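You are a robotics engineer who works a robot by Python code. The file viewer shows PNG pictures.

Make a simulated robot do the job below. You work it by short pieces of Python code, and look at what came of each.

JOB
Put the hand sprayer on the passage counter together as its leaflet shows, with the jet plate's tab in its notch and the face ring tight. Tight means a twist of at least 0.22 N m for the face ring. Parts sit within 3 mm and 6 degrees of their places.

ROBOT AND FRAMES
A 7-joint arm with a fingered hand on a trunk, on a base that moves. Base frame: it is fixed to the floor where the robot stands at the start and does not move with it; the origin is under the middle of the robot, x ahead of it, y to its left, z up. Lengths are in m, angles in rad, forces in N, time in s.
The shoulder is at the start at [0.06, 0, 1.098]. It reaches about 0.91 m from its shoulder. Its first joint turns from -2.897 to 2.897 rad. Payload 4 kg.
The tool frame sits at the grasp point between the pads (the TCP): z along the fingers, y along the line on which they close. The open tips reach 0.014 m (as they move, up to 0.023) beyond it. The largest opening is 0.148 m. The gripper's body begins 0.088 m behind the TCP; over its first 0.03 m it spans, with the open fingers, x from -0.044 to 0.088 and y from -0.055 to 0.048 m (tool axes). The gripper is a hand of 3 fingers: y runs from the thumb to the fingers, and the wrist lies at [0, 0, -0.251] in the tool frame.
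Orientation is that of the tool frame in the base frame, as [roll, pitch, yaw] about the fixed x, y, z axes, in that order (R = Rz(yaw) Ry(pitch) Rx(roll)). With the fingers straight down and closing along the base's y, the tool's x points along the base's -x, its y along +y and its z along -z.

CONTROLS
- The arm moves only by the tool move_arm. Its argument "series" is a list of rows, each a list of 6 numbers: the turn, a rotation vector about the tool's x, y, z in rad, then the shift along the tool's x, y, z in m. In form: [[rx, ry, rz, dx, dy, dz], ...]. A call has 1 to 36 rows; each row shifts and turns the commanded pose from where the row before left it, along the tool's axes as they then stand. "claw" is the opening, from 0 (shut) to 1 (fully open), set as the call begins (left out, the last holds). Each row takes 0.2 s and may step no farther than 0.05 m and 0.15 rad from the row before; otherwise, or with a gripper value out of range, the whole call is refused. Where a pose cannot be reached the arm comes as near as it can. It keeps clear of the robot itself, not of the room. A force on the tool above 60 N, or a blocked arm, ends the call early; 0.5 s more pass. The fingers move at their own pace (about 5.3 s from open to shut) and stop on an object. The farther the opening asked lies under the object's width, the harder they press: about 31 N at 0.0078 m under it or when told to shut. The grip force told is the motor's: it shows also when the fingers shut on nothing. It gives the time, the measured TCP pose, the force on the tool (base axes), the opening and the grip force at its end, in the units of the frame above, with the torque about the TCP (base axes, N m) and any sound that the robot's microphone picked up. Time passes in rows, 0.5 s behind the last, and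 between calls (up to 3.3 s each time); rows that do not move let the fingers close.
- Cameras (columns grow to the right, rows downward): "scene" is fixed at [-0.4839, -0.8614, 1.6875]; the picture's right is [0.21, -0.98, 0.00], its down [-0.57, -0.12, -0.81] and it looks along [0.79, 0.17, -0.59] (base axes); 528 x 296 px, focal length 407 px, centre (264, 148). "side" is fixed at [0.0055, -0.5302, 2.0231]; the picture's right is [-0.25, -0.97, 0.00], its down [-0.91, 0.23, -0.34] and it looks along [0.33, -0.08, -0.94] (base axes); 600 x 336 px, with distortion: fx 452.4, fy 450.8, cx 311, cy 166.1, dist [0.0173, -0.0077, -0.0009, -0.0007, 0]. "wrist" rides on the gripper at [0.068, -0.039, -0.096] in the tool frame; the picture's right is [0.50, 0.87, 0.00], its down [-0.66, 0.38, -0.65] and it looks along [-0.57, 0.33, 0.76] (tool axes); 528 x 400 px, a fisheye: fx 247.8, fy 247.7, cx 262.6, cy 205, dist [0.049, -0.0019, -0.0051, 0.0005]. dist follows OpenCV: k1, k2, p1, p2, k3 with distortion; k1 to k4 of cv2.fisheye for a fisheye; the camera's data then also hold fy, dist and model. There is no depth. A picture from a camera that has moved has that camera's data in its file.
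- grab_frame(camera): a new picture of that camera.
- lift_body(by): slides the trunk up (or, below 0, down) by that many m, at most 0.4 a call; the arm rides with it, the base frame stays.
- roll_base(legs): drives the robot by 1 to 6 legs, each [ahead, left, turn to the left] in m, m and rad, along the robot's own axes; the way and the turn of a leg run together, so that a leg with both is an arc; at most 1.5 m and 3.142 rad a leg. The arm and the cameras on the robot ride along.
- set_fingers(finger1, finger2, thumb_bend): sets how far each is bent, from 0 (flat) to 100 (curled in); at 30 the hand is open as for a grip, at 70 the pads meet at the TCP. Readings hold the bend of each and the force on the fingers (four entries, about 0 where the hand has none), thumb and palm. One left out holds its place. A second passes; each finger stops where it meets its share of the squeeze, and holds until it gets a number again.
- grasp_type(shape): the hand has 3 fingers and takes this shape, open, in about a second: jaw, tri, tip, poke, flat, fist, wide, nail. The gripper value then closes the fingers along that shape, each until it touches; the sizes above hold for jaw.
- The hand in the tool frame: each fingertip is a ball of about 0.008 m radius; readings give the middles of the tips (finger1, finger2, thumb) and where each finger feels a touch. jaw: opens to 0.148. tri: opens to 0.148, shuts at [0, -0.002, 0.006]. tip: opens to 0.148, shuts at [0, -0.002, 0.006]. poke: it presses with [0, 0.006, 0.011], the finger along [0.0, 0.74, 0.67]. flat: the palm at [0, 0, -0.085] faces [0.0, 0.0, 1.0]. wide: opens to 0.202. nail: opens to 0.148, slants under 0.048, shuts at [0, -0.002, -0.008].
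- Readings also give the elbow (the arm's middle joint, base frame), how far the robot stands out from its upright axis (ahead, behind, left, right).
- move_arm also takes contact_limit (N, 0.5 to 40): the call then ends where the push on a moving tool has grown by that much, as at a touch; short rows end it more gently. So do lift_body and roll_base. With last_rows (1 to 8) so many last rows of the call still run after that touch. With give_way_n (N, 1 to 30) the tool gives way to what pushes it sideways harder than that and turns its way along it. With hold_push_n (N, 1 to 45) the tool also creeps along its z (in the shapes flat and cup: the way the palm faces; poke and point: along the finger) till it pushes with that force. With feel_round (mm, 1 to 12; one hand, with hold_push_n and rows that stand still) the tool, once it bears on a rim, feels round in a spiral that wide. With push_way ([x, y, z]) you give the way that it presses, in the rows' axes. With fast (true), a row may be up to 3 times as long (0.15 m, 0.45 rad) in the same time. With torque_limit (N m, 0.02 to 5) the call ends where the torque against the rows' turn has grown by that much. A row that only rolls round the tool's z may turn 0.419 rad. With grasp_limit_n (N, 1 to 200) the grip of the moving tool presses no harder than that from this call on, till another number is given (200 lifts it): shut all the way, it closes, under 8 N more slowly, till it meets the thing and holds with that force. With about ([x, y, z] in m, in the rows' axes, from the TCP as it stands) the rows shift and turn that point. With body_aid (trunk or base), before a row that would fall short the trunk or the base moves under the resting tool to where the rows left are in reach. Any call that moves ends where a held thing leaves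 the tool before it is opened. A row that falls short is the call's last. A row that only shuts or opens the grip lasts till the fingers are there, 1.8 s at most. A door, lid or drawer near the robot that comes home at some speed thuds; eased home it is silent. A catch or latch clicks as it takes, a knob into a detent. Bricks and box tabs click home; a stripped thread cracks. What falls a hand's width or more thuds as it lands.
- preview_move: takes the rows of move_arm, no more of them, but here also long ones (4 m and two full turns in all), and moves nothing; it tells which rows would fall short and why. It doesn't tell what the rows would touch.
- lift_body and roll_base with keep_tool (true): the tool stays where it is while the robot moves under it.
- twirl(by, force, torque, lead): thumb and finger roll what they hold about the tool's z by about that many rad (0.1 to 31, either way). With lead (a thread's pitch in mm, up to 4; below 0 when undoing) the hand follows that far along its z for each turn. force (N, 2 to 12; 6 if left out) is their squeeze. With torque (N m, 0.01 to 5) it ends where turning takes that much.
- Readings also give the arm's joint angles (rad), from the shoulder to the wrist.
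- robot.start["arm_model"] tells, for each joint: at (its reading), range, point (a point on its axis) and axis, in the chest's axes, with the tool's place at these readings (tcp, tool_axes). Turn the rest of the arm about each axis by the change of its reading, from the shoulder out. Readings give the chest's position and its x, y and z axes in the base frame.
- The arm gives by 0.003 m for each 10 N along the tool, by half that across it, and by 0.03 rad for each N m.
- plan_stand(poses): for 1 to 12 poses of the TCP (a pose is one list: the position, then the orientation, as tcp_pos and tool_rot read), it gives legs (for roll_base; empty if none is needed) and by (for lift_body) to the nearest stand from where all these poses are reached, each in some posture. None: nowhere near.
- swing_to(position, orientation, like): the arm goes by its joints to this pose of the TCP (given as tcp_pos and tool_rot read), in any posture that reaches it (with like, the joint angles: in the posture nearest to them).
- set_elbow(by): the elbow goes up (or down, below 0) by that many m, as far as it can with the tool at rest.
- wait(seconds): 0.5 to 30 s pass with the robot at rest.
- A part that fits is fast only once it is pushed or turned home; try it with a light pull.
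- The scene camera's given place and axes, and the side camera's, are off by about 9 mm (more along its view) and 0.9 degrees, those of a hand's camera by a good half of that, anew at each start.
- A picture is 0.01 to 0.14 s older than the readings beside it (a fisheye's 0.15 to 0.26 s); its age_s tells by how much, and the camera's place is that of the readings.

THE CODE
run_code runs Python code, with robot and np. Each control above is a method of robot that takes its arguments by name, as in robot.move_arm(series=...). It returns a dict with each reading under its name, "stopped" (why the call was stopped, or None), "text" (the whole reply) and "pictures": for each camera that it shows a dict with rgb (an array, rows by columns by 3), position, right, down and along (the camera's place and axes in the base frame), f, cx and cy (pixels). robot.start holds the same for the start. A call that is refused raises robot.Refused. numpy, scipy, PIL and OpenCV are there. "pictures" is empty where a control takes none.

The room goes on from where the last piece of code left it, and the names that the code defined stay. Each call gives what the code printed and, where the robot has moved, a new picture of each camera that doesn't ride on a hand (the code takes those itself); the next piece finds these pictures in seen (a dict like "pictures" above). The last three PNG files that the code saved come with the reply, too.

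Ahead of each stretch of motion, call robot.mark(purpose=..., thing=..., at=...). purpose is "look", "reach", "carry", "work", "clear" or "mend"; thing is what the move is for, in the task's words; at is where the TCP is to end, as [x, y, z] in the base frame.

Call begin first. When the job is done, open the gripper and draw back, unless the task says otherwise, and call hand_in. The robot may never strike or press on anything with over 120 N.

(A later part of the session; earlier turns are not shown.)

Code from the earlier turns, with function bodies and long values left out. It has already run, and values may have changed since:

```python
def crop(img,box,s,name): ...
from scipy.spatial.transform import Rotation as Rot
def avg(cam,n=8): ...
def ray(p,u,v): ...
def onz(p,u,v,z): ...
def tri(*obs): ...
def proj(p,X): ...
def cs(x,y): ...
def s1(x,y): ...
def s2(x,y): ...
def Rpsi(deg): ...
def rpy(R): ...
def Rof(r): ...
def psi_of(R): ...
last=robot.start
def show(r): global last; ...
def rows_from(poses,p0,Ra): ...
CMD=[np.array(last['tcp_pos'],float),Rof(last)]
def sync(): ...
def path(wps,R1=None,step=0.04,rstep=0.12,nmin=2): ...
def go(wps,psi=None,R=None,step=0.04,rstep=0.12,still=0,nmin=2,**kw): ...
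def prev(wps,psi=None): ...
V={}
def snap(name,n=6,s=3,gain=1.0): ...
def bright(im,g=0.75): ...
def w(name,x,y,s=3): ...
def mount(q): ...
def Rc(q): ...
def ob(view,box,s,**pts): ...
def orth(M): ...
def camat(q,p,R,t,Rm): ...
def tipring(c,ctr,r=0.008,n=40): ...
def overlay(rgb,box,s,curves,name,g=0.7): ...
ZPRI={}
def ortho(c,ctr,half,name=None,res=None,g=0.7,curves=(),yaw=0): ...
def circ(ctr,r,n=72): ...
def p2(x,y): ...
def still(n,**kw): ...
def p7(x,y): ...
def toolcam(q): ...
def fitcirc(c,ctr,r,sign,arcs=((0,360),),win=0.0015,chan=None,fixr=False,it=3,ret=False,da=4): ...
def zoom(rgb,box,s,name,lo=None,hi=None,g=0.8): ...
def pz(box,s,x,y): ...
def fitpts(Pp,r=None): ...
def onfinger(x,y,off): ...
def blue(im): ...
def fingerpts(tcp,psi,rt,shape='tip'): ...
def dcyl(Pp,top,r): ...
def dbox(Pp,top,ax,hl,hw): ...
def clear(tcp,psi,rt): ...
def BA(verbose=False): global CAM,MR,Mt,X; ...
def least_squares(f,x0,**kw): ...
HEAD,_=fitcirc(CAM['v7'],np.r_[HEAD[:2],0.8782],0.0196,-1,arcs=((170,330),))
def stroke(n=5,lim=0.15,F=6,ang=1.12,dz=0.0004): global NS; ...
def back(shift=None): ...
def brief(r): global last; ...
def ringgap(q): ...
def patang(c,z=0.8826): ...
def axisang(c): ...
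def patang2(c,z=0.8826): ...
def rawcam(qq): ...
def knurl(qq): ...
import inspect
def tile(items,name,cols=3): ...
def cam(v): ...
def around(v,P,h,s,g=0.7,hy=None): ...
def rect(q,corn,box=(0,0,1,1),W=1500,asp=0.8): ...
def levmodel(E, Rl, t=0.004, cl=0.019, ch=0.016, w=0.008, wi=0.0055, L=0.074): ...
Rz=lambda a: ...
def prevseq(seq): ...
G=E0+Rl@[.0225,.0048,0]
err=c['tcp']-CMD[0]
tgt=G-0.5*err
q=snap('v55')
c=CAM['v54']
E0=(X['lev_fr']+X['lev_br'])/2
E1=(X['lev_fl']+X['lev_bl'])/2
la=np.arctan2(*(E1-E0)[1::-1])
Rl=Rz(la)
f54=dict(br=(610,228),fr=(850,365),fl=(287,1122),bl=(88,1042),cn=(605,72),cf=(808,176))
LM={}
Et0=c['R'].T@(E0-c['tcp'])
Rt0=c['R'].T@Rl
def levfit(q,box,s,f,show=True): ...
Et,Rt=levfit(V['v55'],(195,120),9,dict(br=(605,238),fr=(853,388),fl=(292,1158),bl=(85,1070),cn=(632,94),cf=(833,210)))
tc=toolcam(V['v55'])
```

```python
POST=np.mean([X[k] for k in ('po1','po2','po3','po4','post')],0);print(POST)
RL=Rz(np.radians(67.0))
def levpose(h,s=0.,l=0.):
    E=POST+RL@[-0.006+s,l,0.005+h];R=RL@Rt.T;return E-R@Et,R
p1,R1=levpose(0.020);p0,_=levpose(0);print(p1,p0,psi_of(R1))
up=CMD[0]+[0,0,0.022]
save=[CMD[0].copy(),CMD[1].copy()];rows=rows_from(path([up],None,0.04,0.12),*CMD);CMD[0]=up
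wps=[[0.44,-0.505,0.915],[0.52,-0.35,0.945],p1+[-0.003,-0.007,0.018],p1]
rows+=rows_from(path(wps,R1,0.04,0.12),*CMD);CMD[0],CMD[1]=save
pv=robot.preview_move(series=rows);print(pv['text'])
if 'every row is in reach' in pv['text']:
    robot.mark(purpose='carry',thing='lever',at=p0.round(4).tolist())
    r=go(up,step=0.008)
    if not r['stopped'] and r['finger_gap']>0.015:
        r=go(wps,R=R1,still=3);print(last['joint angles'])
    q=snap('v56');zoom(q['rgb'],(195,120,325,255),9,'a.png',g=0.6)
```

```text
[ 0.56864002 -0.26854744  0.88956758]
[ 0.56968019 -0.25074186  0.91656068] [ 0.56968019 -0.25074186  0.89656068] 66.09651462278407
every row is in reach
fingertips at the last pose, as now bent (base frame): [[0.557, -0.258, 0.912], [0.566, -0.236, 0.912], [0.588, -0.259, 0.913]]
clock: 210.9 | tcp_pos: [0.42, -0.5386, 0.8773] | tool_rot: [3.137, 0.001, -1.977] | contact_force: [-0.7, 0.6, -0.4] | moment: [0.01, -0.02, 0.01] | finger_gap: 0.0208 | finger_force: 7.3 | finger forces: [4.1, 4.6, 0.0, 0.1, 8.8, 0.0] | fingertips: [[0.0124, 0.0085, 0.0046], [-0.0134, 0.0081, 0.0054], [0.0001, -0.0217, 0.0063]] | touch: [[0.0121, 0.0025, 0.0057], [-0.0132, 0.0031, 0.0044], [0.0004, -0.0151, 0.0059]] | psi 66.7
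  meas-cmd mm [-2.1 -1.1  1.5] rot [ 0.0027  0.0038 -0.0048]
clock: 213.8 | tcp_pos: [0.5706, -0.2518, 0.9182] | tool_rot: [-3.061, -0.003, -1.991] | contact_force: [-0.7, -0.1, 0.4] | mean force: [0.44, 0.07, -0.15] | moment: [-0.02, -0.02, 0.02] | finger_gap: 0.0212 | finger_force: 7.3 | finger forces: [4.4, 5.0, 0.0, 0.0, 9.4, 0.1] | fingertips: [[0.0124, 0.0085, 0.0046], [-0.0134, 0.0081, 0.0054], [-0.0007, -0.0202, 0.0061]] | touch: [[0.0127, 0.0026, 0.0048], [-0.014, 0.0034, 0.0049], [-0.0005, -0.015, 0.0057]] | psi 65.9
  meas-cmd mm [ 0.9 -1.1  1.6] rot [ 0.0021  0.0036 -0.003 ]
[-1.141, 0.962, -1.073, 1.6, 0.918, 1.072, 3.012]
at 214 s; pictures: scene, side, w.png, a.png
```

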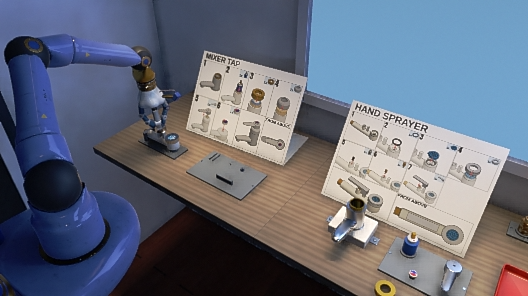

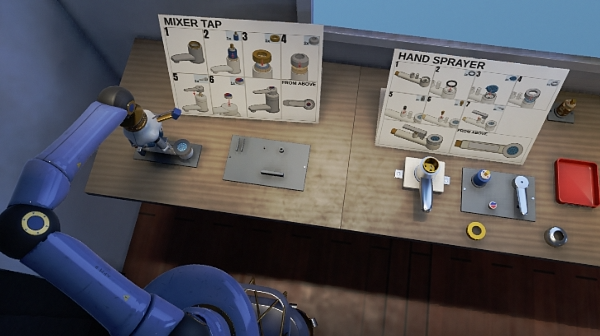

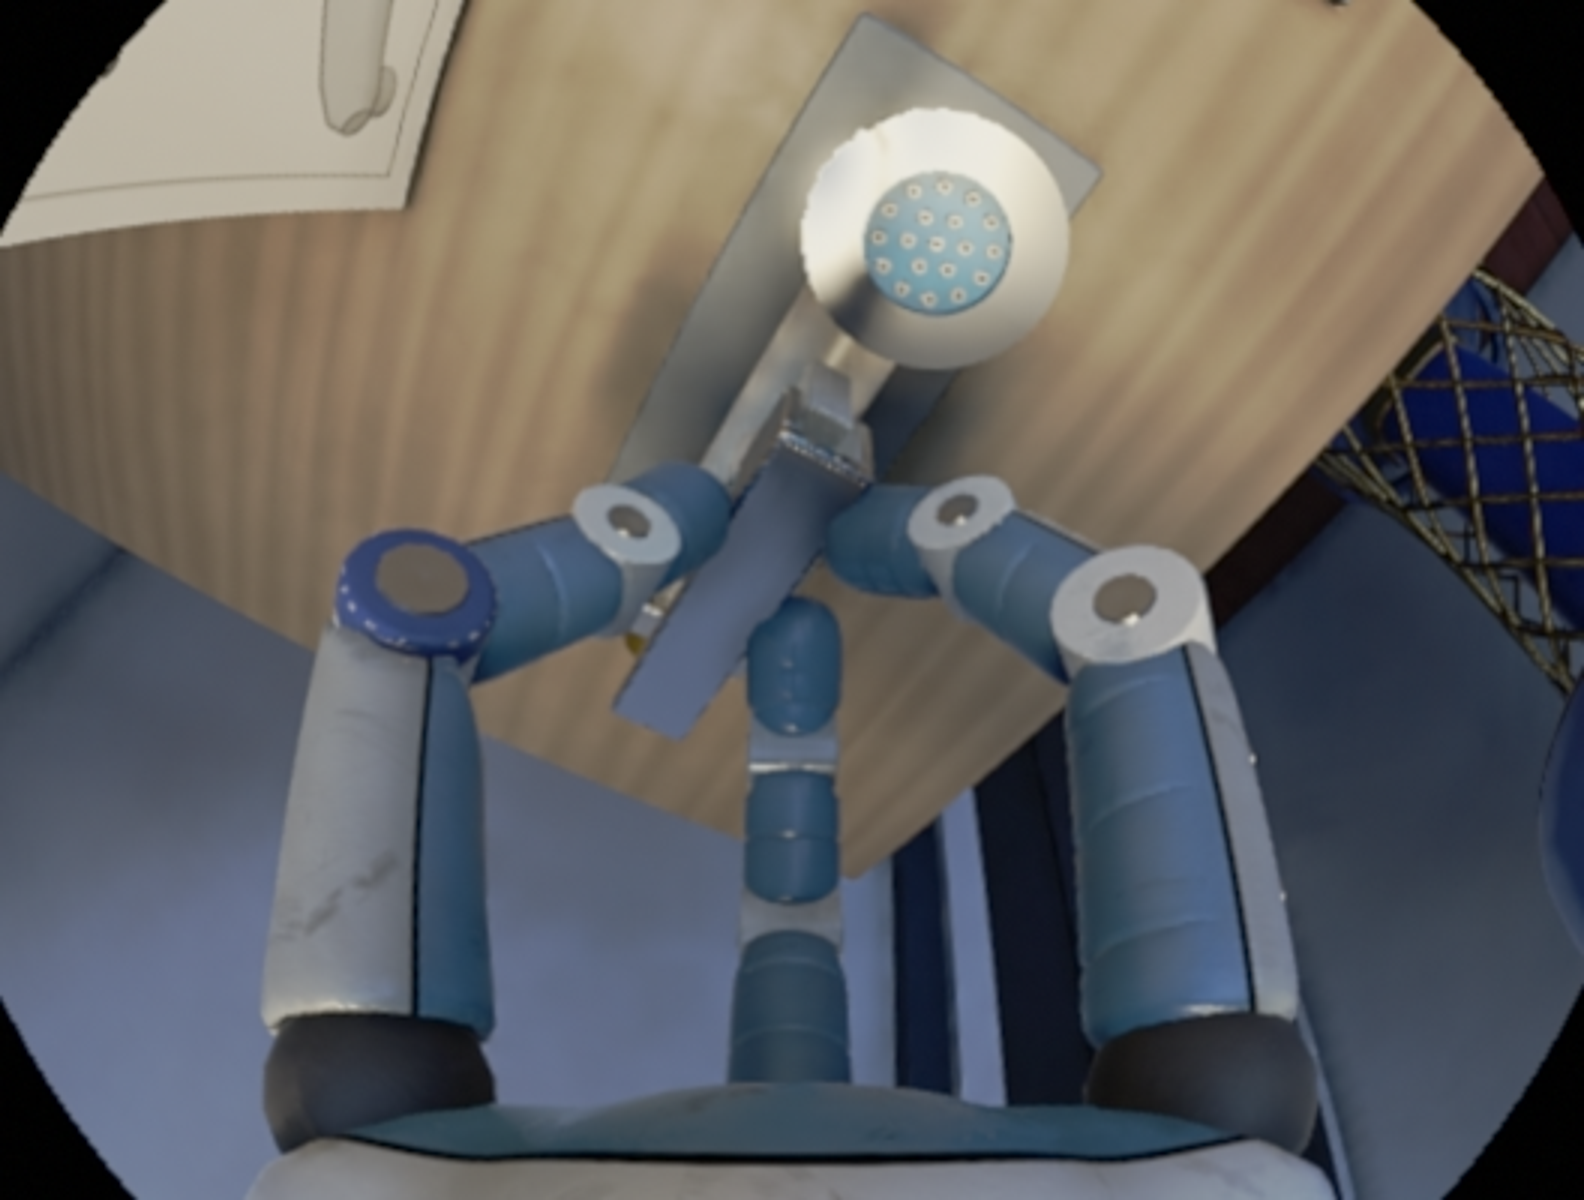

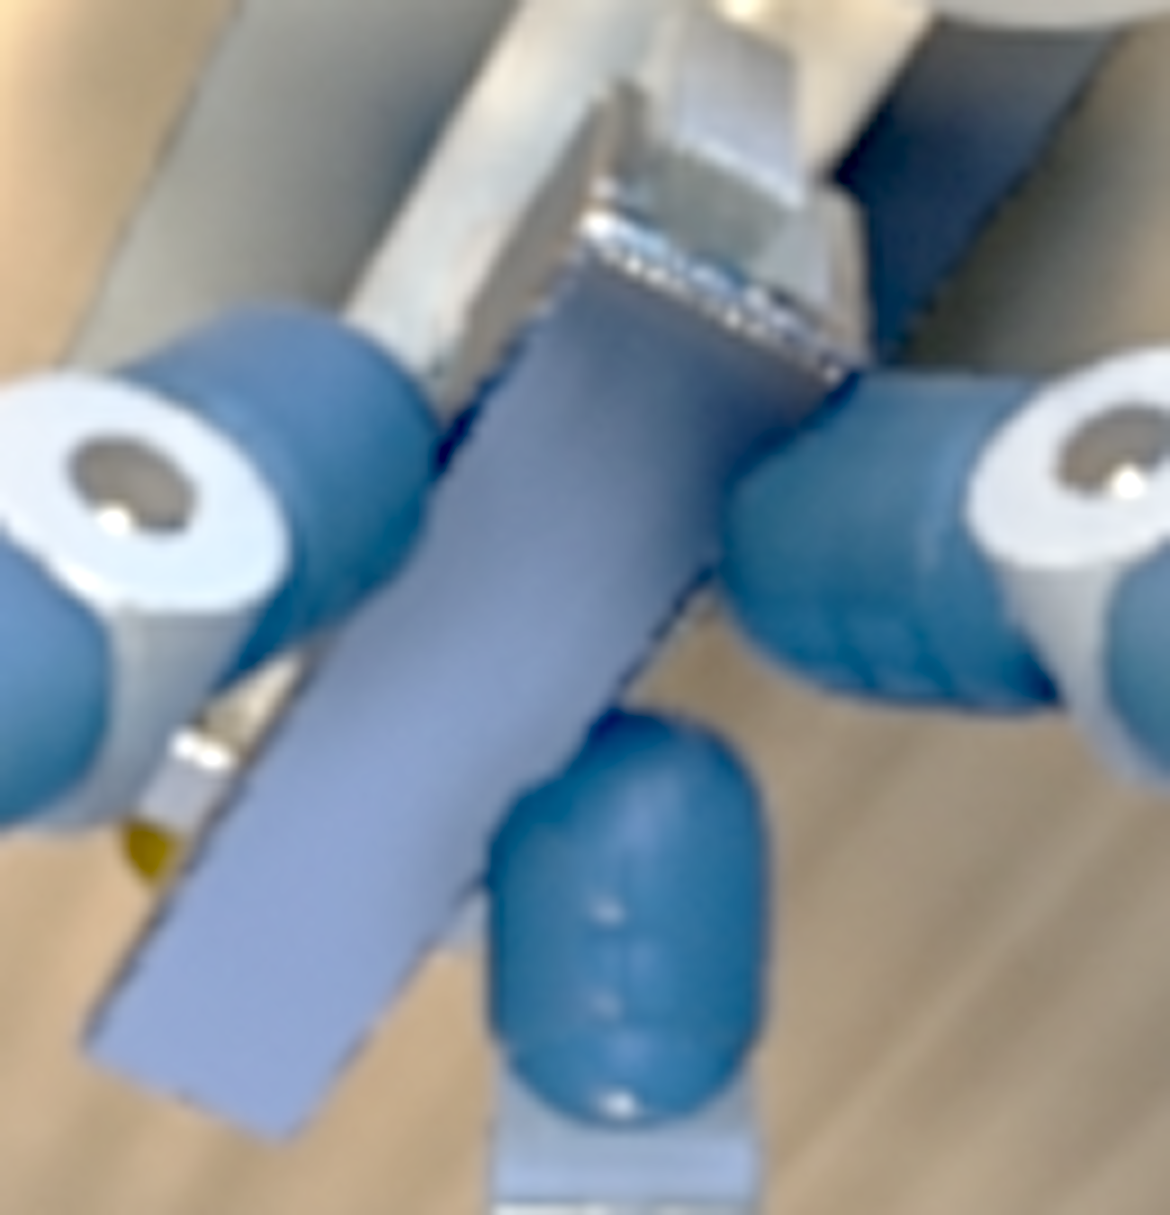

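```python
q=snap('v56',n=16);c=rawcam(q)
for k in ['pl_br','pl_fr','po3','po4']: print(k,((proj(c,X[k])[0]+.5)*3).round(),((proj(c,X[k])[0]+.5-[245,115])*20).round())
zoom(q['rgb'],(245,115,300,170),20,'a.png',g=0.7)
zoom(q['rgb'],(195,215,245,255),20,'b.png',g=0.7)
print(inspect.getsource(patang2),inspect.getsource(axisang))
```

```text
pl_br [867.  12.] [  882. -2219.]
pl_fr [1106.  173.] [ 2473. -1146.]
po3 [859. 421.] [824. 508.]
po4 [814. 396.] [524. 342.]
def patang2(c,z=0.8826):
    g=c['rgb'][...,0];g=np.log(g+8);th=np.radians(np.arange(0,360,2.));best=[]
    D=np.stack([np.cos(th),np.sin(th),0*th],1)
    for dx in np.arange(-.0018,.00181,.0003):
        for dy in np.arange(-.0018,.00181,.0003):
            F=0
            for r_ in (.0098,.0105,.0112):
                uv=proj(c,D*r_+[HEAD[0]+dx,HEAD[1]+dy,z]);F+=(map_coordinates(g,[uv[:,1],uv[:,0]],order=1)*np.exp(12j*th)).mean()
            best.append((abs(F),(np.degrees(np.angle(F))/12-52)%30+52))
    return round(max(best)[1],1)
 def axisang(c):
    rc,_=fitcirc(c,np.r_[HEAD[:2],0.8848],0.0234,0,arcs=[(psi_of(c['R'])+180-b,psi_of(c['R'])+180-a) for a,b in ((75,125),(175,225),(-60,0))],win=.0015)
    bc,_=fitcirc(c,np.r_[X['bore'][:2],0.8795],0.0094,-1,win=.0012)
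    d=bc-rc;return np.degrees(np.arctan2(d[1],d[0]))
at 214 s; pictures: w.png, a.png, b.png
```

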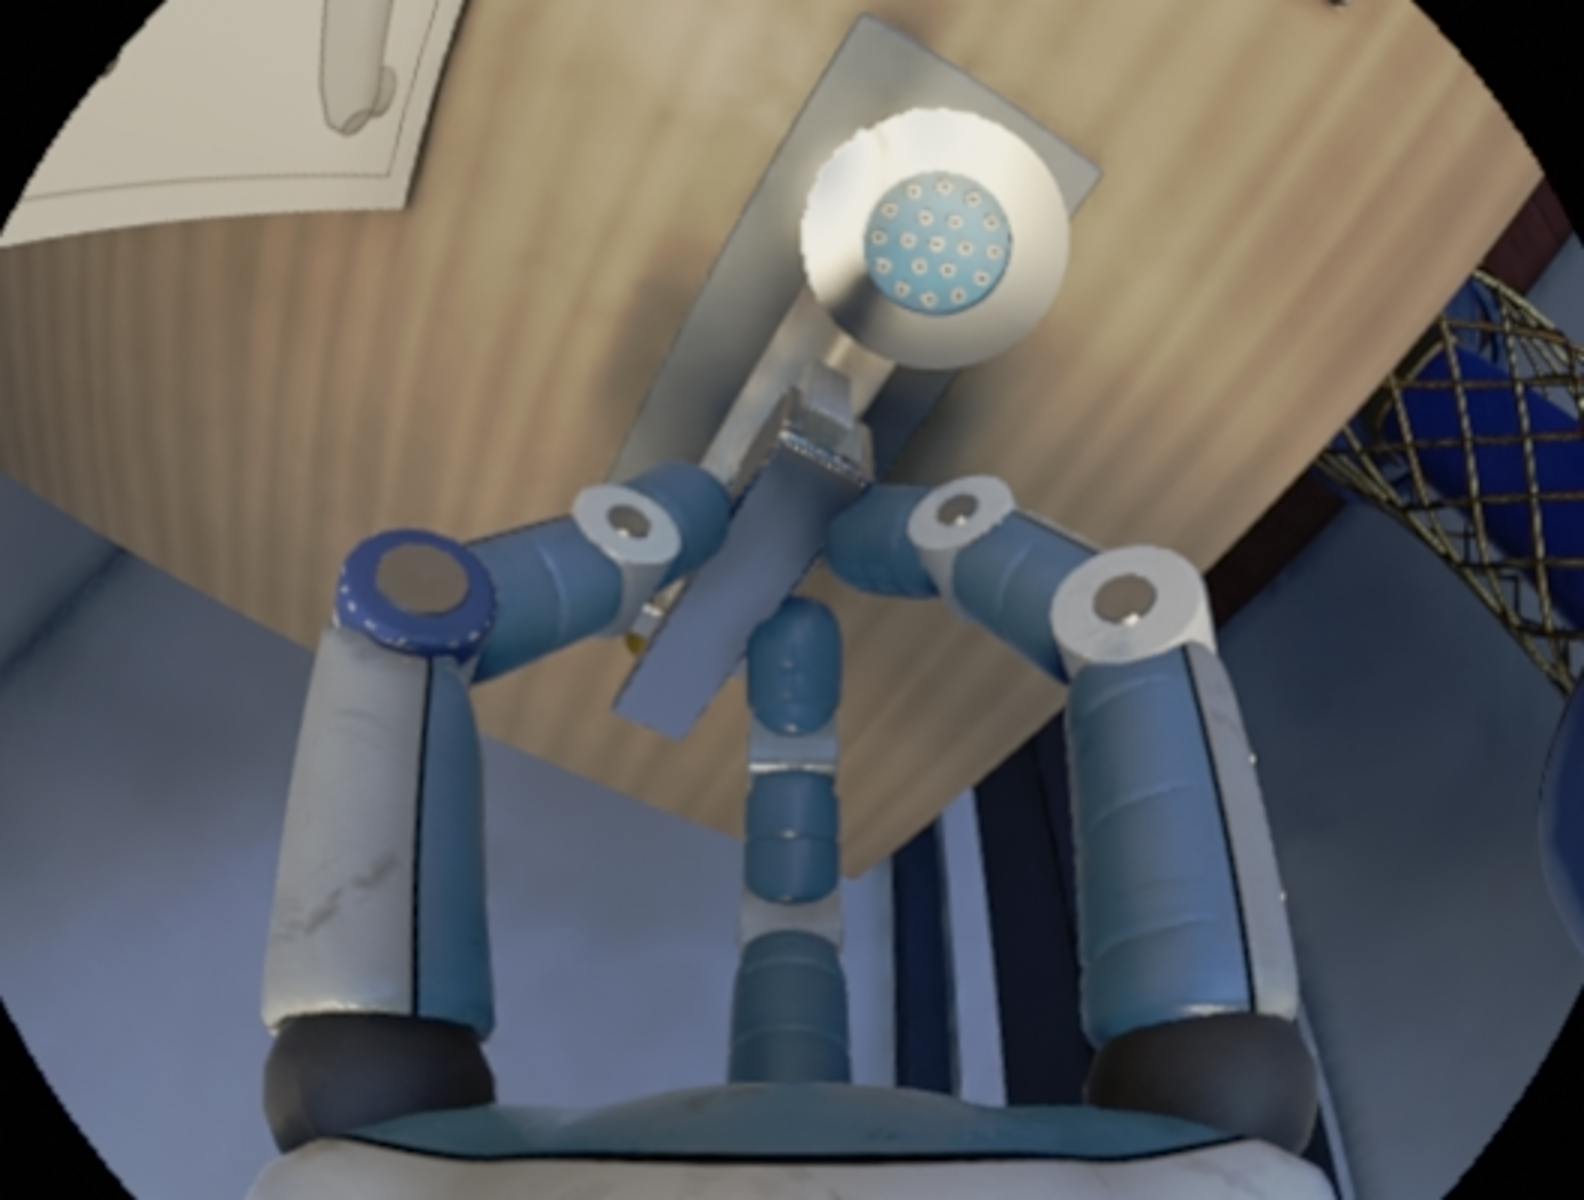

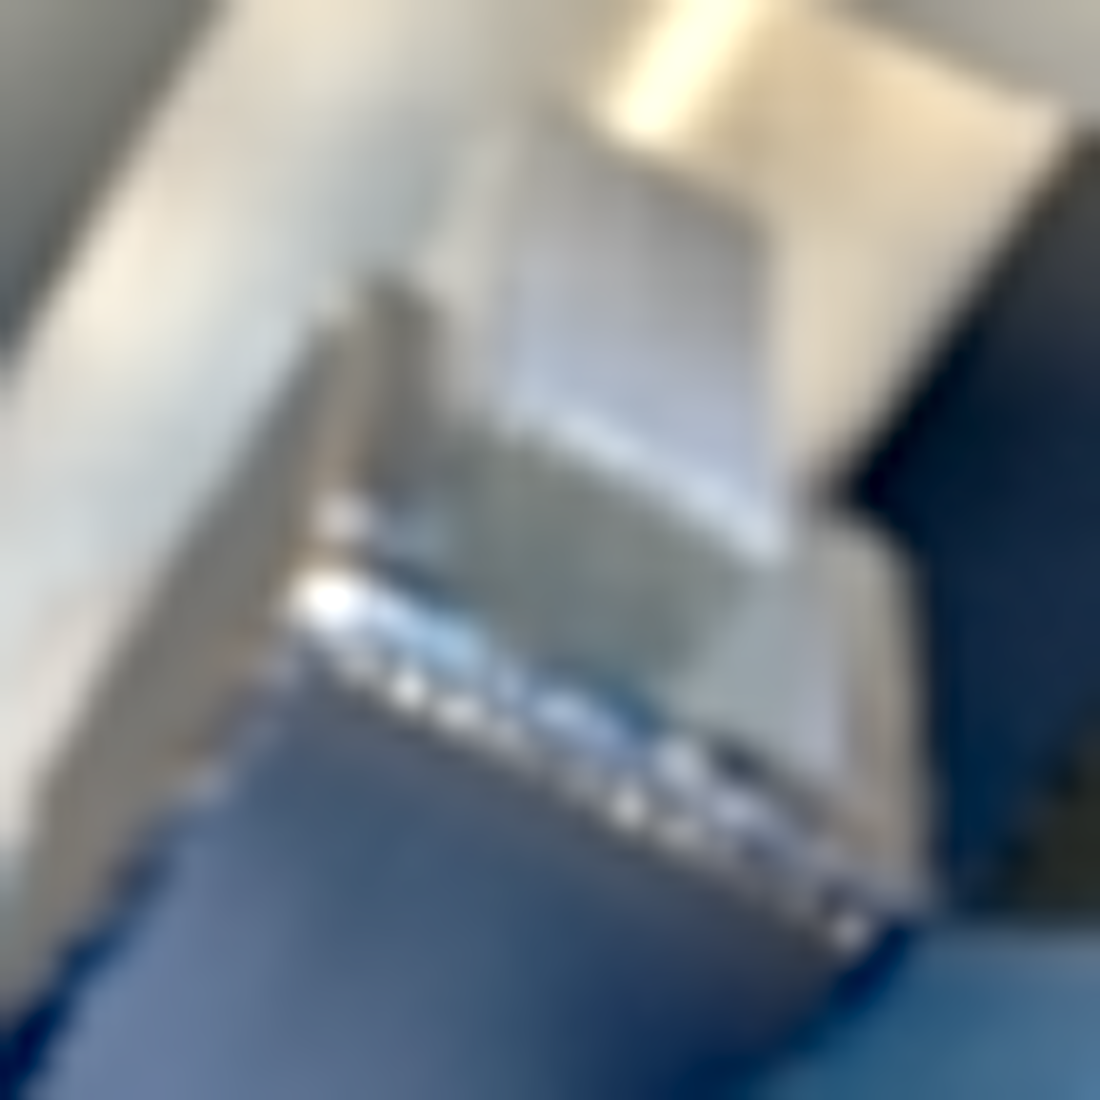

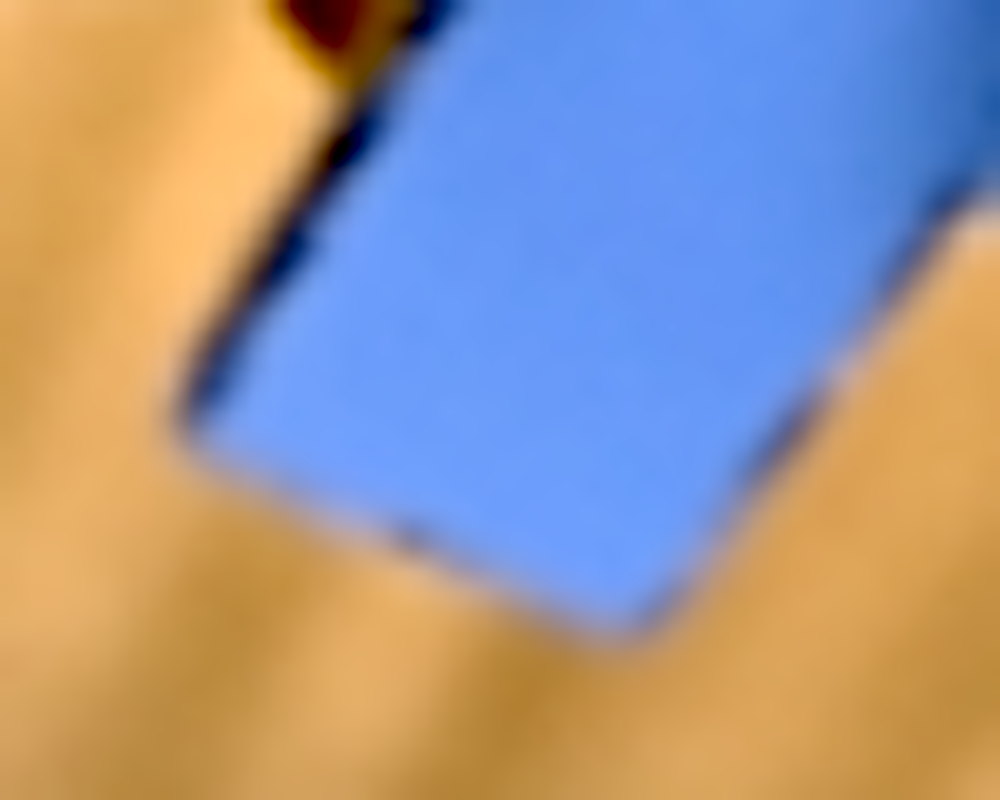

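```python
ob('v56',(0,0),3,pl_br=(865,13),pl_fr=(1103,174))
ob('v56',(245,115),20,po4=(497,392),po3=(788,555))
BA()
c=CAM['v56'];print(c['tcp'].round(4),CMD[0].round(4))
for k in ['po1','po2','po3','po4','post','bore']: print(k,X[k].round(4),(RL.T@(X[k]-POST)*1e3).round(1))
def cv9(box,s,x,y): u=pz(box,s,x,y);return ((u[0]+.5-195)*9,(u[1]+.5-120)*9)
f=dict(br=cv9((245,115),20,330,598),fr=cv9((245,115),20,868,935),cn=cv9((245,115),20,375,272),cf=cv9((245,115),20,850,520),fl=cv9((195,215),20,630,655),bl=cv9((195,215),20,168,440))
Et,Rt=levfit(V['v56'],(195,120),9,f)
POST=np.mean([X[k] for k in ('po1','po2','po3','po4','post')],0);print(POST)
Ew=c['tcp']+c['R']@Et;Rw=c['R']@Rt
print('E rel post',(RL.T@(Ew-POST)*1e3).round(1),'cheek bottom',(RL.T@(Ew+Rw@[0,0,-.0205]-POST)*1e3).round(1),'rot',np.degrees(Rot.from_matrix(RL.T@Rw).as_rotvec()).round(1))
sq=np.array([[-1,-1,0],[1,-1,0],[1,1,0],[-1,1,0],[-1,-1,0],[-1,-1,-5],[-1,1,-5],[-1,1,0]])*.005
overlay(V['v56']['rgb'],(245,115,300,170),20,[proj(c,m) for m in levmodel(Ew,Rw,t=.005,cl=.018,ch=.0155)[:3]]+[proj(c,POST+sq@RL.T)],'a.png',g=0.8)
rc,_=fitcirc(c,np.r_[HEAD[:2],0.8848],0.0234,0,win=.0015);print('head rel post',(RL.T@(rc-POST)*1e3).round(1),'pattern',patang2(c))
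for a,b in (('pl_br','pl_bl'),('pl_fr','pl_fl')): d=X[b]-X[a];print(np.degrees(np.arctan2(d[1],d[0])))
```

```text
cost 402 866 mount [ 0.4 -1.1 -3.9  3.9  2.4 -7.1]
[ 0.5706 -0.2516  0.9168] [ 0.5697 -0.2507  0.9166]
po1 [ 0.5662 -0.262   0.8904] [5.1 4.8 0.9]
po2 [ 0.5752 -0.2657  0.8907] [ 5.2 -4.9  1.1]
po3 [ 0.5625 -0.2709  0.8898] [-4.6  4.7  0.2]
po4 [ 0.5715 -0.2746  0.8898] [-4.5 -5.   0.3]
post [ 0.5688 -0.2685  0.8895] [ 0.1 -0.1 -0. ]
bore [ 0.5777 -0.247   0.88  ] [23.4  0.1 -9.6]
E tool [23.6 -7.3  1.6] rot(along,left,up) deg [5.1 0.4 0.6] sd [0.2 0.2 0.6] [0.5 0.3 0.2] res [-0.4 -0.   0.5 -0.1  0.1 -0.  -0.3  0.2 -0.4 -0.2  0.4  0.1]
[ 0.56883962 -0.26834729  0.89005815]
E rel post [-7.7 -2.  25.8] cheek bottom [-7.9 -2.   5.3] rot [ 0.1  0.8 -0.2]
  circle [ 553.16 -306.46  884.8 ] dia 47.21 med res 0.10 90 / 90
head rel post [-41.2  -0.5  -5.3] pattern 62.6
66.8712735402385
67.04326116914515
at 214 s; pictures: a.png
```

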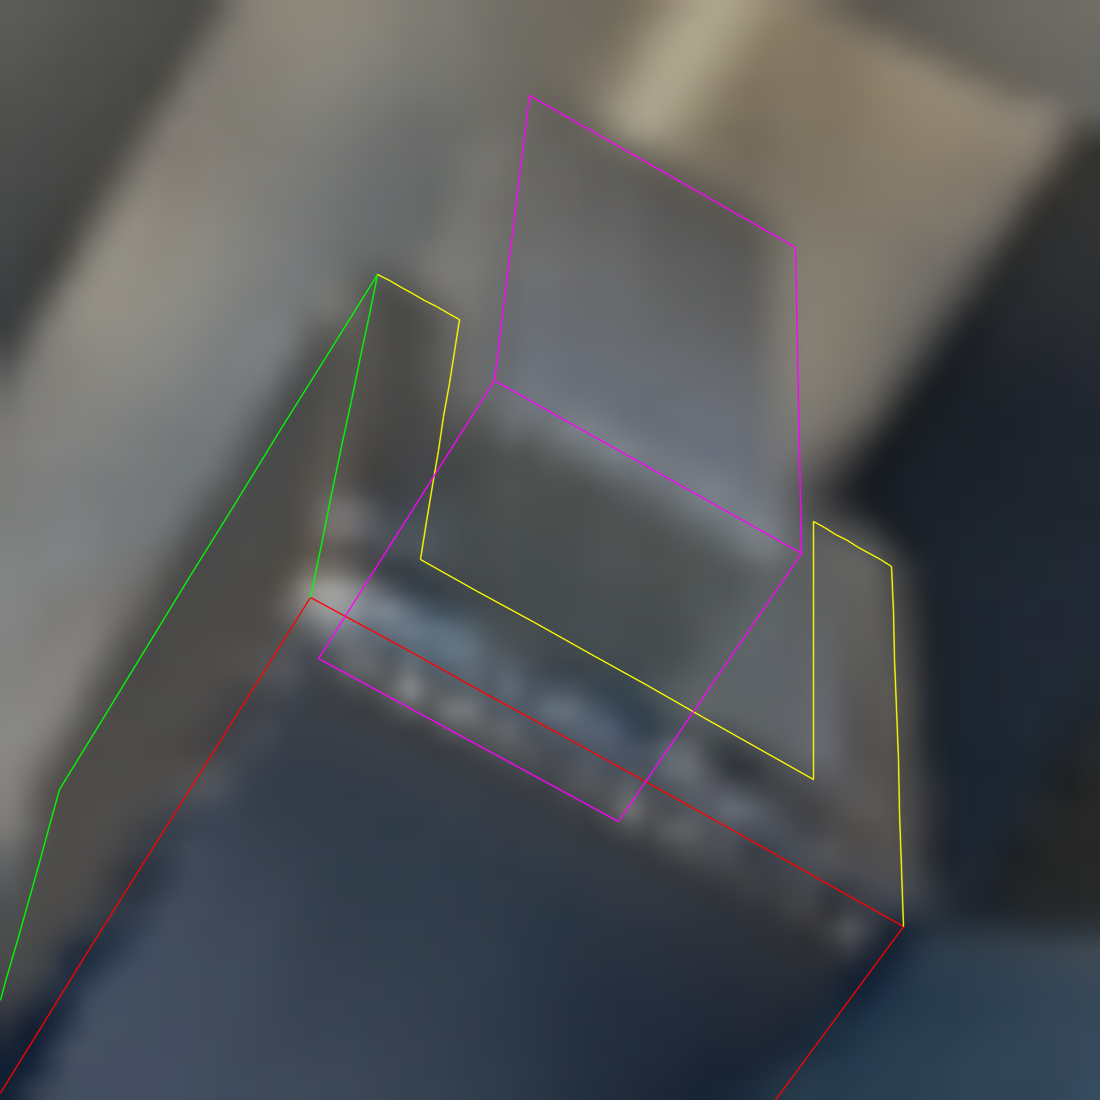

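```python
p=CMD[0].copy();d=RL@[0.0005,0.0014,0]
r=go([p+d+[0,0,-0.002],p+d+[0,0,-0.009]],contact_limit=2,step=0.003,still=1);print(last['joint angles'])
q=snap('v57',n=12);zoom(q['rgb'],(245,115,300,170),20,'a.png',g=0.7)
```

```text
clock: 215.2 | tcp_pos: [0.568, -0.2493, 0.9083] | tool_rot: [-3.061, -0.003, -1.991] | contact_force: [0.5, -1.5, 0.5] | moment: [0.01, 0.01, 0.03] | finger_gap: 0.0212 | finger_force: 6.9 | finger forces: [4.4, 5.1, 0.0, 0.0, 9.5, 0.0] | fingertips: [[0.0124, 0.0085, 0.0046], [-0.0134, 0.0081, 0.0054], [-0.0007, -0.0202, 0.0061]] | touch: [[0.0119, 0.0024, 0.005], [-0.0129, 0.0029, 0.0052], [0.0, -0.0151, 0.0056]] | psi 65.9
  meas-cmd mm [-0.6  0.4  0.7] rot [ 0.0021  0.0036 -0.003 ]
[-1.143, 0.97, -1.061, 1.613, 0.929, 1.052, 3.007]
at 215 s; pictures: scene, side, w.png, a.png
```

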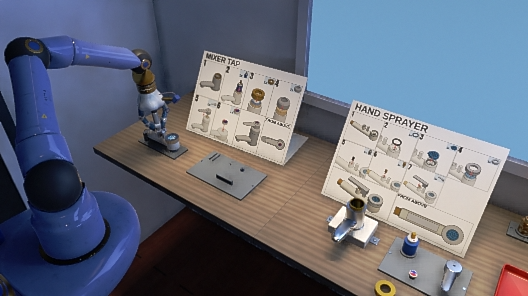

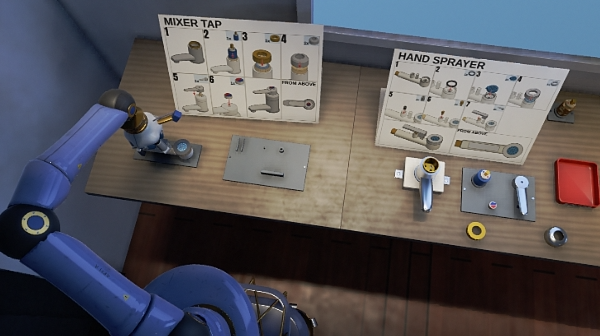

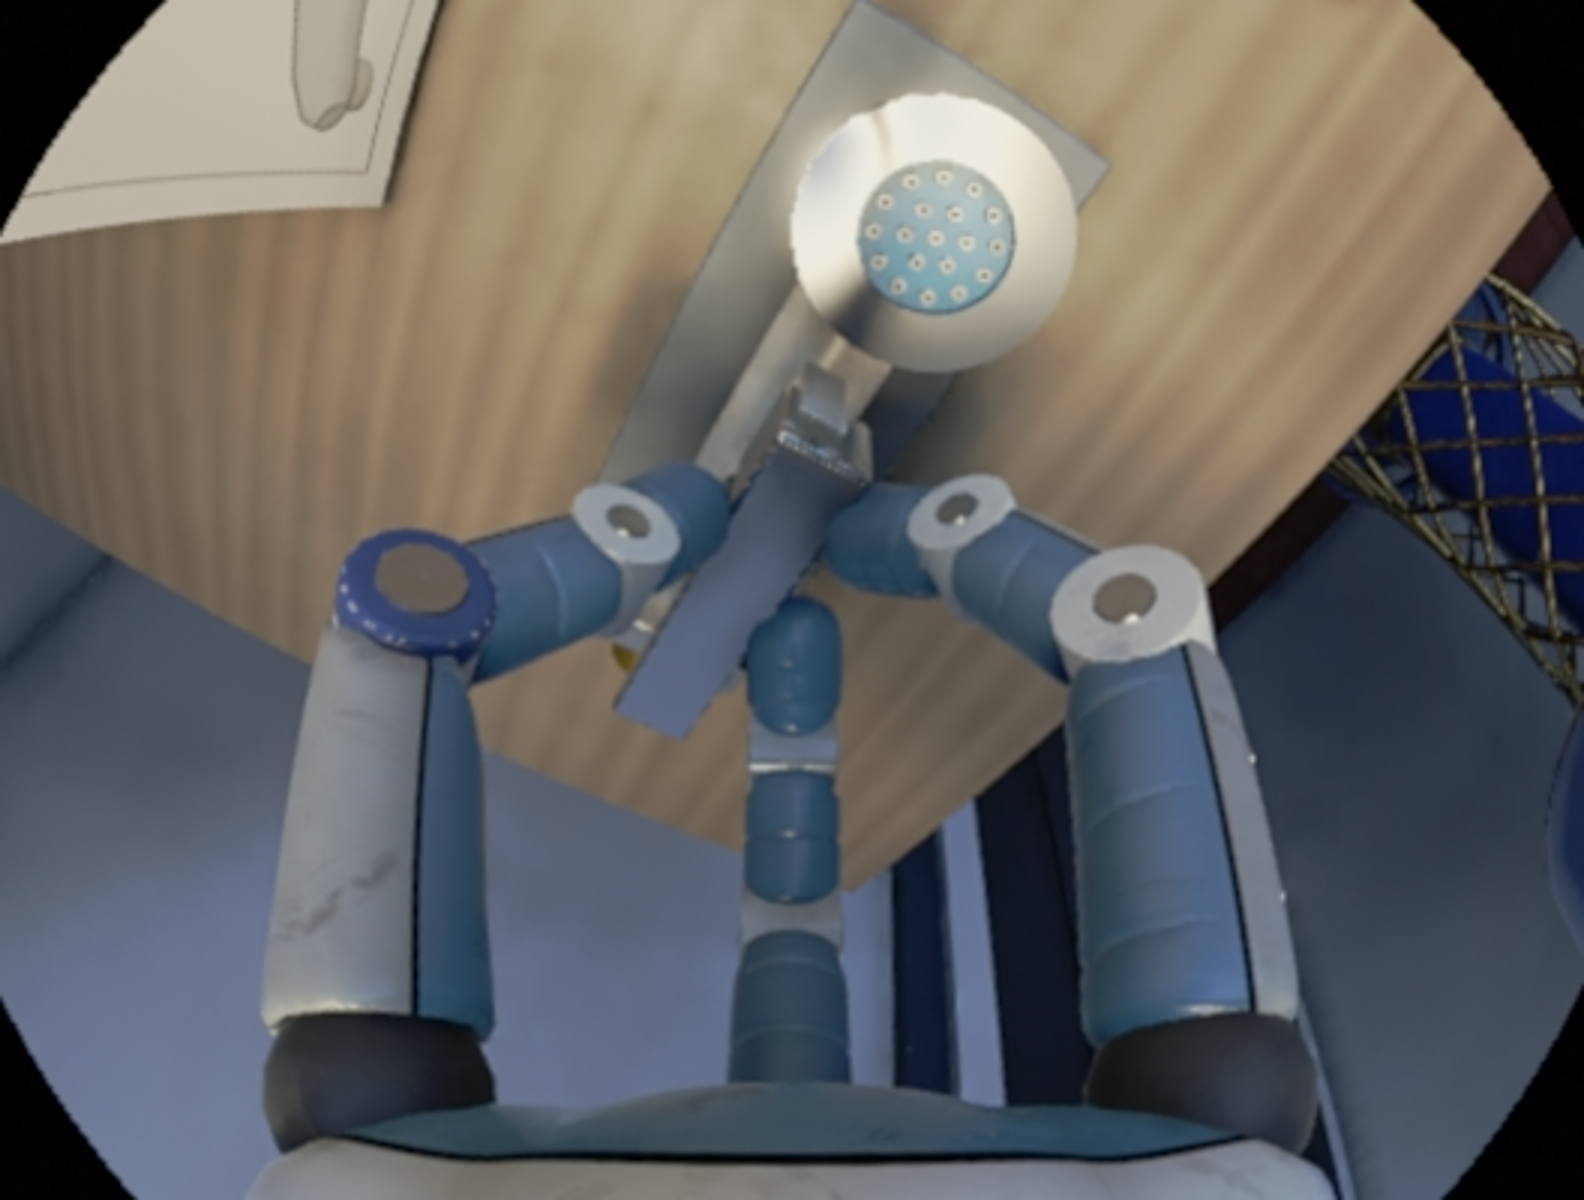

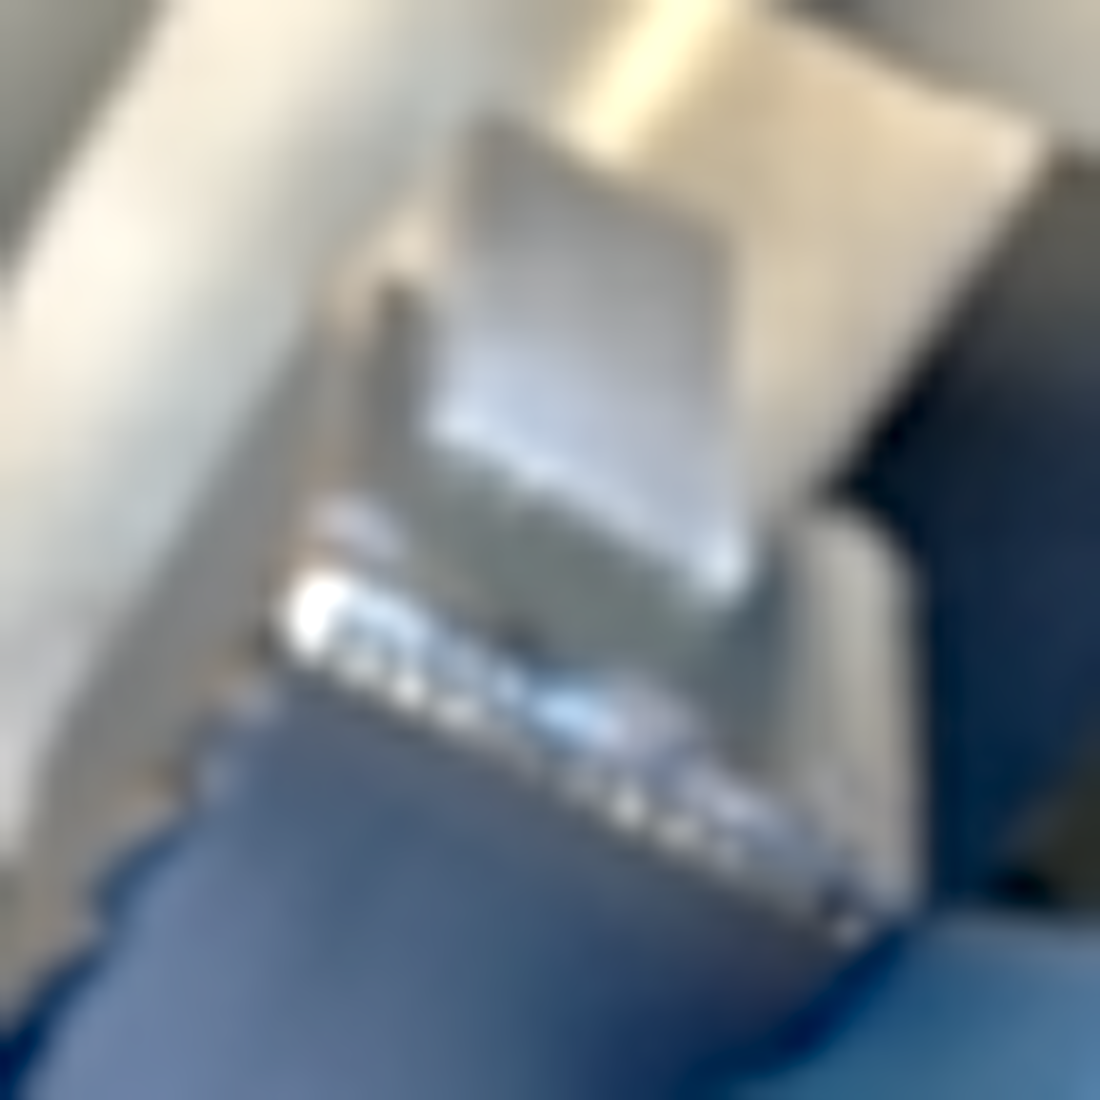

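```python
ob('v57',(0,0),3,pl_fr=(1111,166),jetc=(936,238));ob('v56',(0,0),3,jetc=(936.5,244))
ob('v57',(245,115),20,po4=(437,417),po3=(745,590))
X['jetc']=np.r_[HEAD[:2],0.884];ZPRI['jetc']=(0.884,0.001)
BA()
c=CAM['v57'];print(c['tcp'].round(4),CMD[0].round(4))
f=dict(br=cv9((245,115),20,322,600),fr=cv9((245,115),20,866,932),cn=cv9((245,115),20,372,270),cf=cv9((245,115),20,845,515),fl=((683/3-195)*9,(741/3-120)*9),bl=((612/3-195)*9,(711/3-120)*9))
Et,Rt=levfit(V['v57'],(195,120),9,f)
POST=np.mean([X[k] for k in ('po1','po2','po3','po4','post')],0);print(POST)
Ew=c['tcp']+c['R']@Et;Rw=c['R']@Rt
print('E rel post',(RL.T@(Ew-POST)*1e3).round(1),'cheek bottom',(RL.T@(Ew+Rw@[0,0,-.0205]-POST)*1e3).round(1),'rot',np.degrees(Rot.from_matrix(RL.T@Rw).as_rotvec()).round(1))
overlay(V['v57']['rgb'],(245,115,300,170),20,[proj(c,m) for m in levmodel(Ew,Rw,t=.005,cl=.018,ch=.0155,w=.0085,wi=.0058)[:3]]+[proj(c,POST+sq@RL.T)],'a.png',g=0.8)
rc,_=fitcirc(c,np.r_[HEAD[:2],0.8853],0.0234,0,win=.0015);print('head rel post',(RL.T@(rc-POST)*1e3).round(1),(RL.T@(X['jetc']-POST)*1e3).round(1),'pattern',patang2(c))
```

```text
cost 406 880 mount [ 0.3 -1.1 -3.8  3.9  2.4 -7.5]
[ 0.5687 -0.2492  0.9081] [ 0.5686 -0.2497  0.9076]
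E tool [23.4 -7.4  1.9] rot(along,left,up) deg [4.8 0.7 1.1] sd [0.2 0.2 0.6] [0.5 0.3 0.2] res [-0.3  0.   0.4 -0.1  0.  -0.  -0.2  0.1 -0.7  0.1  0.7 -0.1]
[ 0.56868775 -0.26833504  0.88997919]
E rel post [-5.9  0.4 16.9] cheek bottom [-6.3  0.3 -3.6] rot [-0.2  1.1  0.3]
  circle [ 553.01 -306.27  885.3 ] dia 46.82 med res 0.10 90 / 90
head rel post [-41.   -0.4  -4.7] [-41.   -0.3  -6. ] pattern 62.9
at 215 s; pictures: a.png
```

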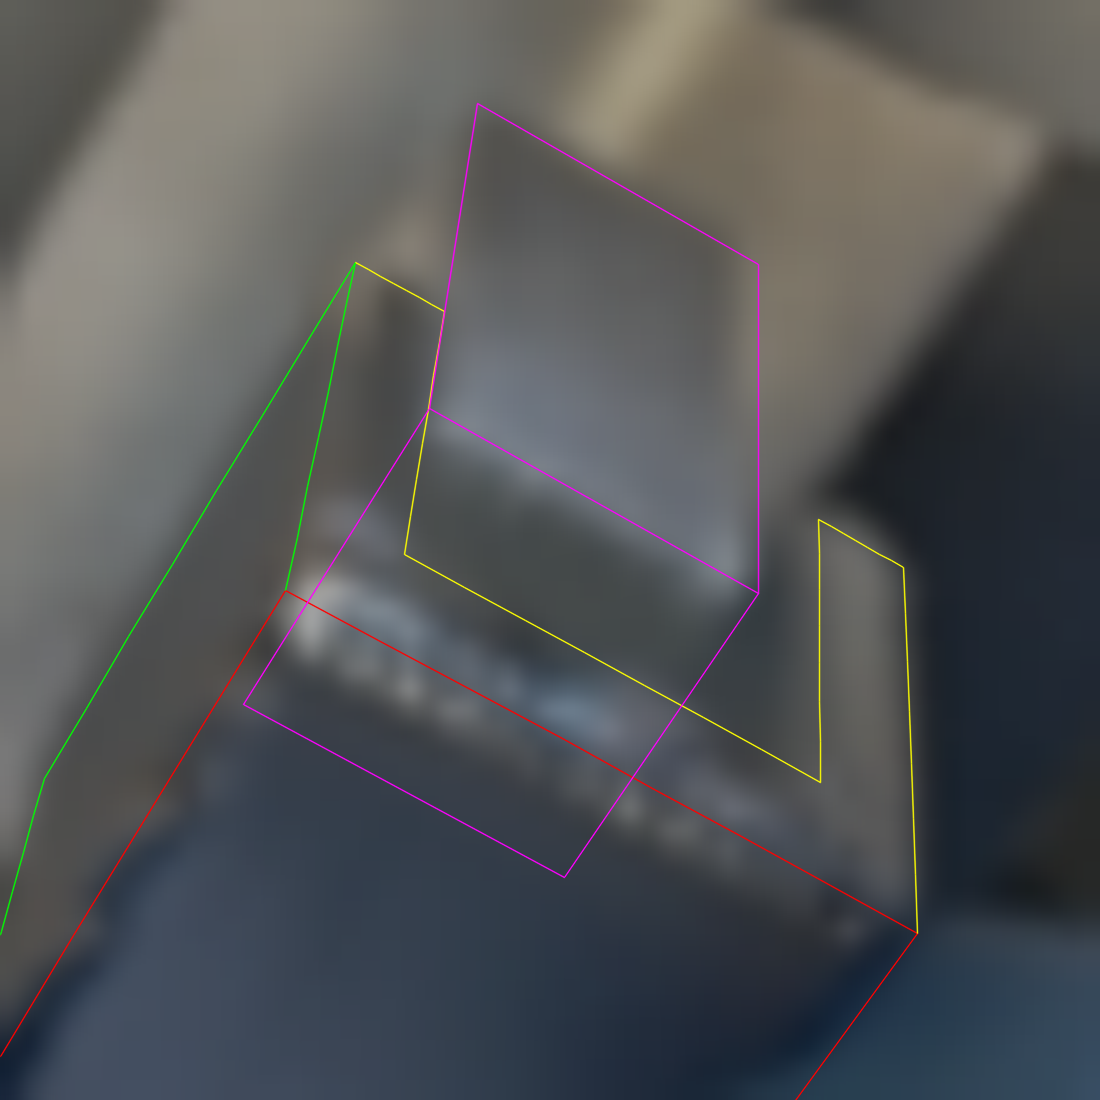

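```python
p=CMD[0].copy();d=RL@[-0.0010,-0.0004,0]
Rn=Rot.from_rotvec(RL[:,1]*np.radians(-0.8)).as_matrix()@CMD[1]
r=go([p+d+[0,0,-0.003],p+d+[0,0,-0.0125]],R=Rn,contact_limit=2.5,step=0.002);print(last['joint angles'],p)
q=snap('v58',n=12);zoom(q['rgb'],(245,115,300,170),20,'a.png',g=0.7)
```

```text
clock: 217.5 | tcp_pos: [0.5681, -0.2499, 0.8985] | tool_rot: [-3.062, 0.007, -1.991] | contact_force: [-1.0, 0.7, 3.5] | moment: [-0.03, -0.01, -0.01] | finger_gap: 0.0218 | finger_force: 7.6 | finger forces: [4.9, 5.0, 0.1, 0.0, 9.8, 0.0] | fingertips: [[0.0122, 0.0076, 0.004], [-0.0134, 0.0081, 0.0054], [-0.0007, -0.0202, 0.0061]] | touch: [[0.0119, 0.0029, 0.0045], [-0.0135, 0.0034, 0.0044], [-0.0006, -0.0151, 0.0059]] | stopped in row 8: the force on the tool changed by as much as was asked; the commanded pose now lies on the row's line, as far along as the tool got | psi 65.9
[-1.131, 0.977, -1.04, 1.625, 0.949, 1.026, 2.99] [ 0.56858685 -0.24973459  0.90756068]
at 218 s; pictures: scene, side, w.png, a.png
```

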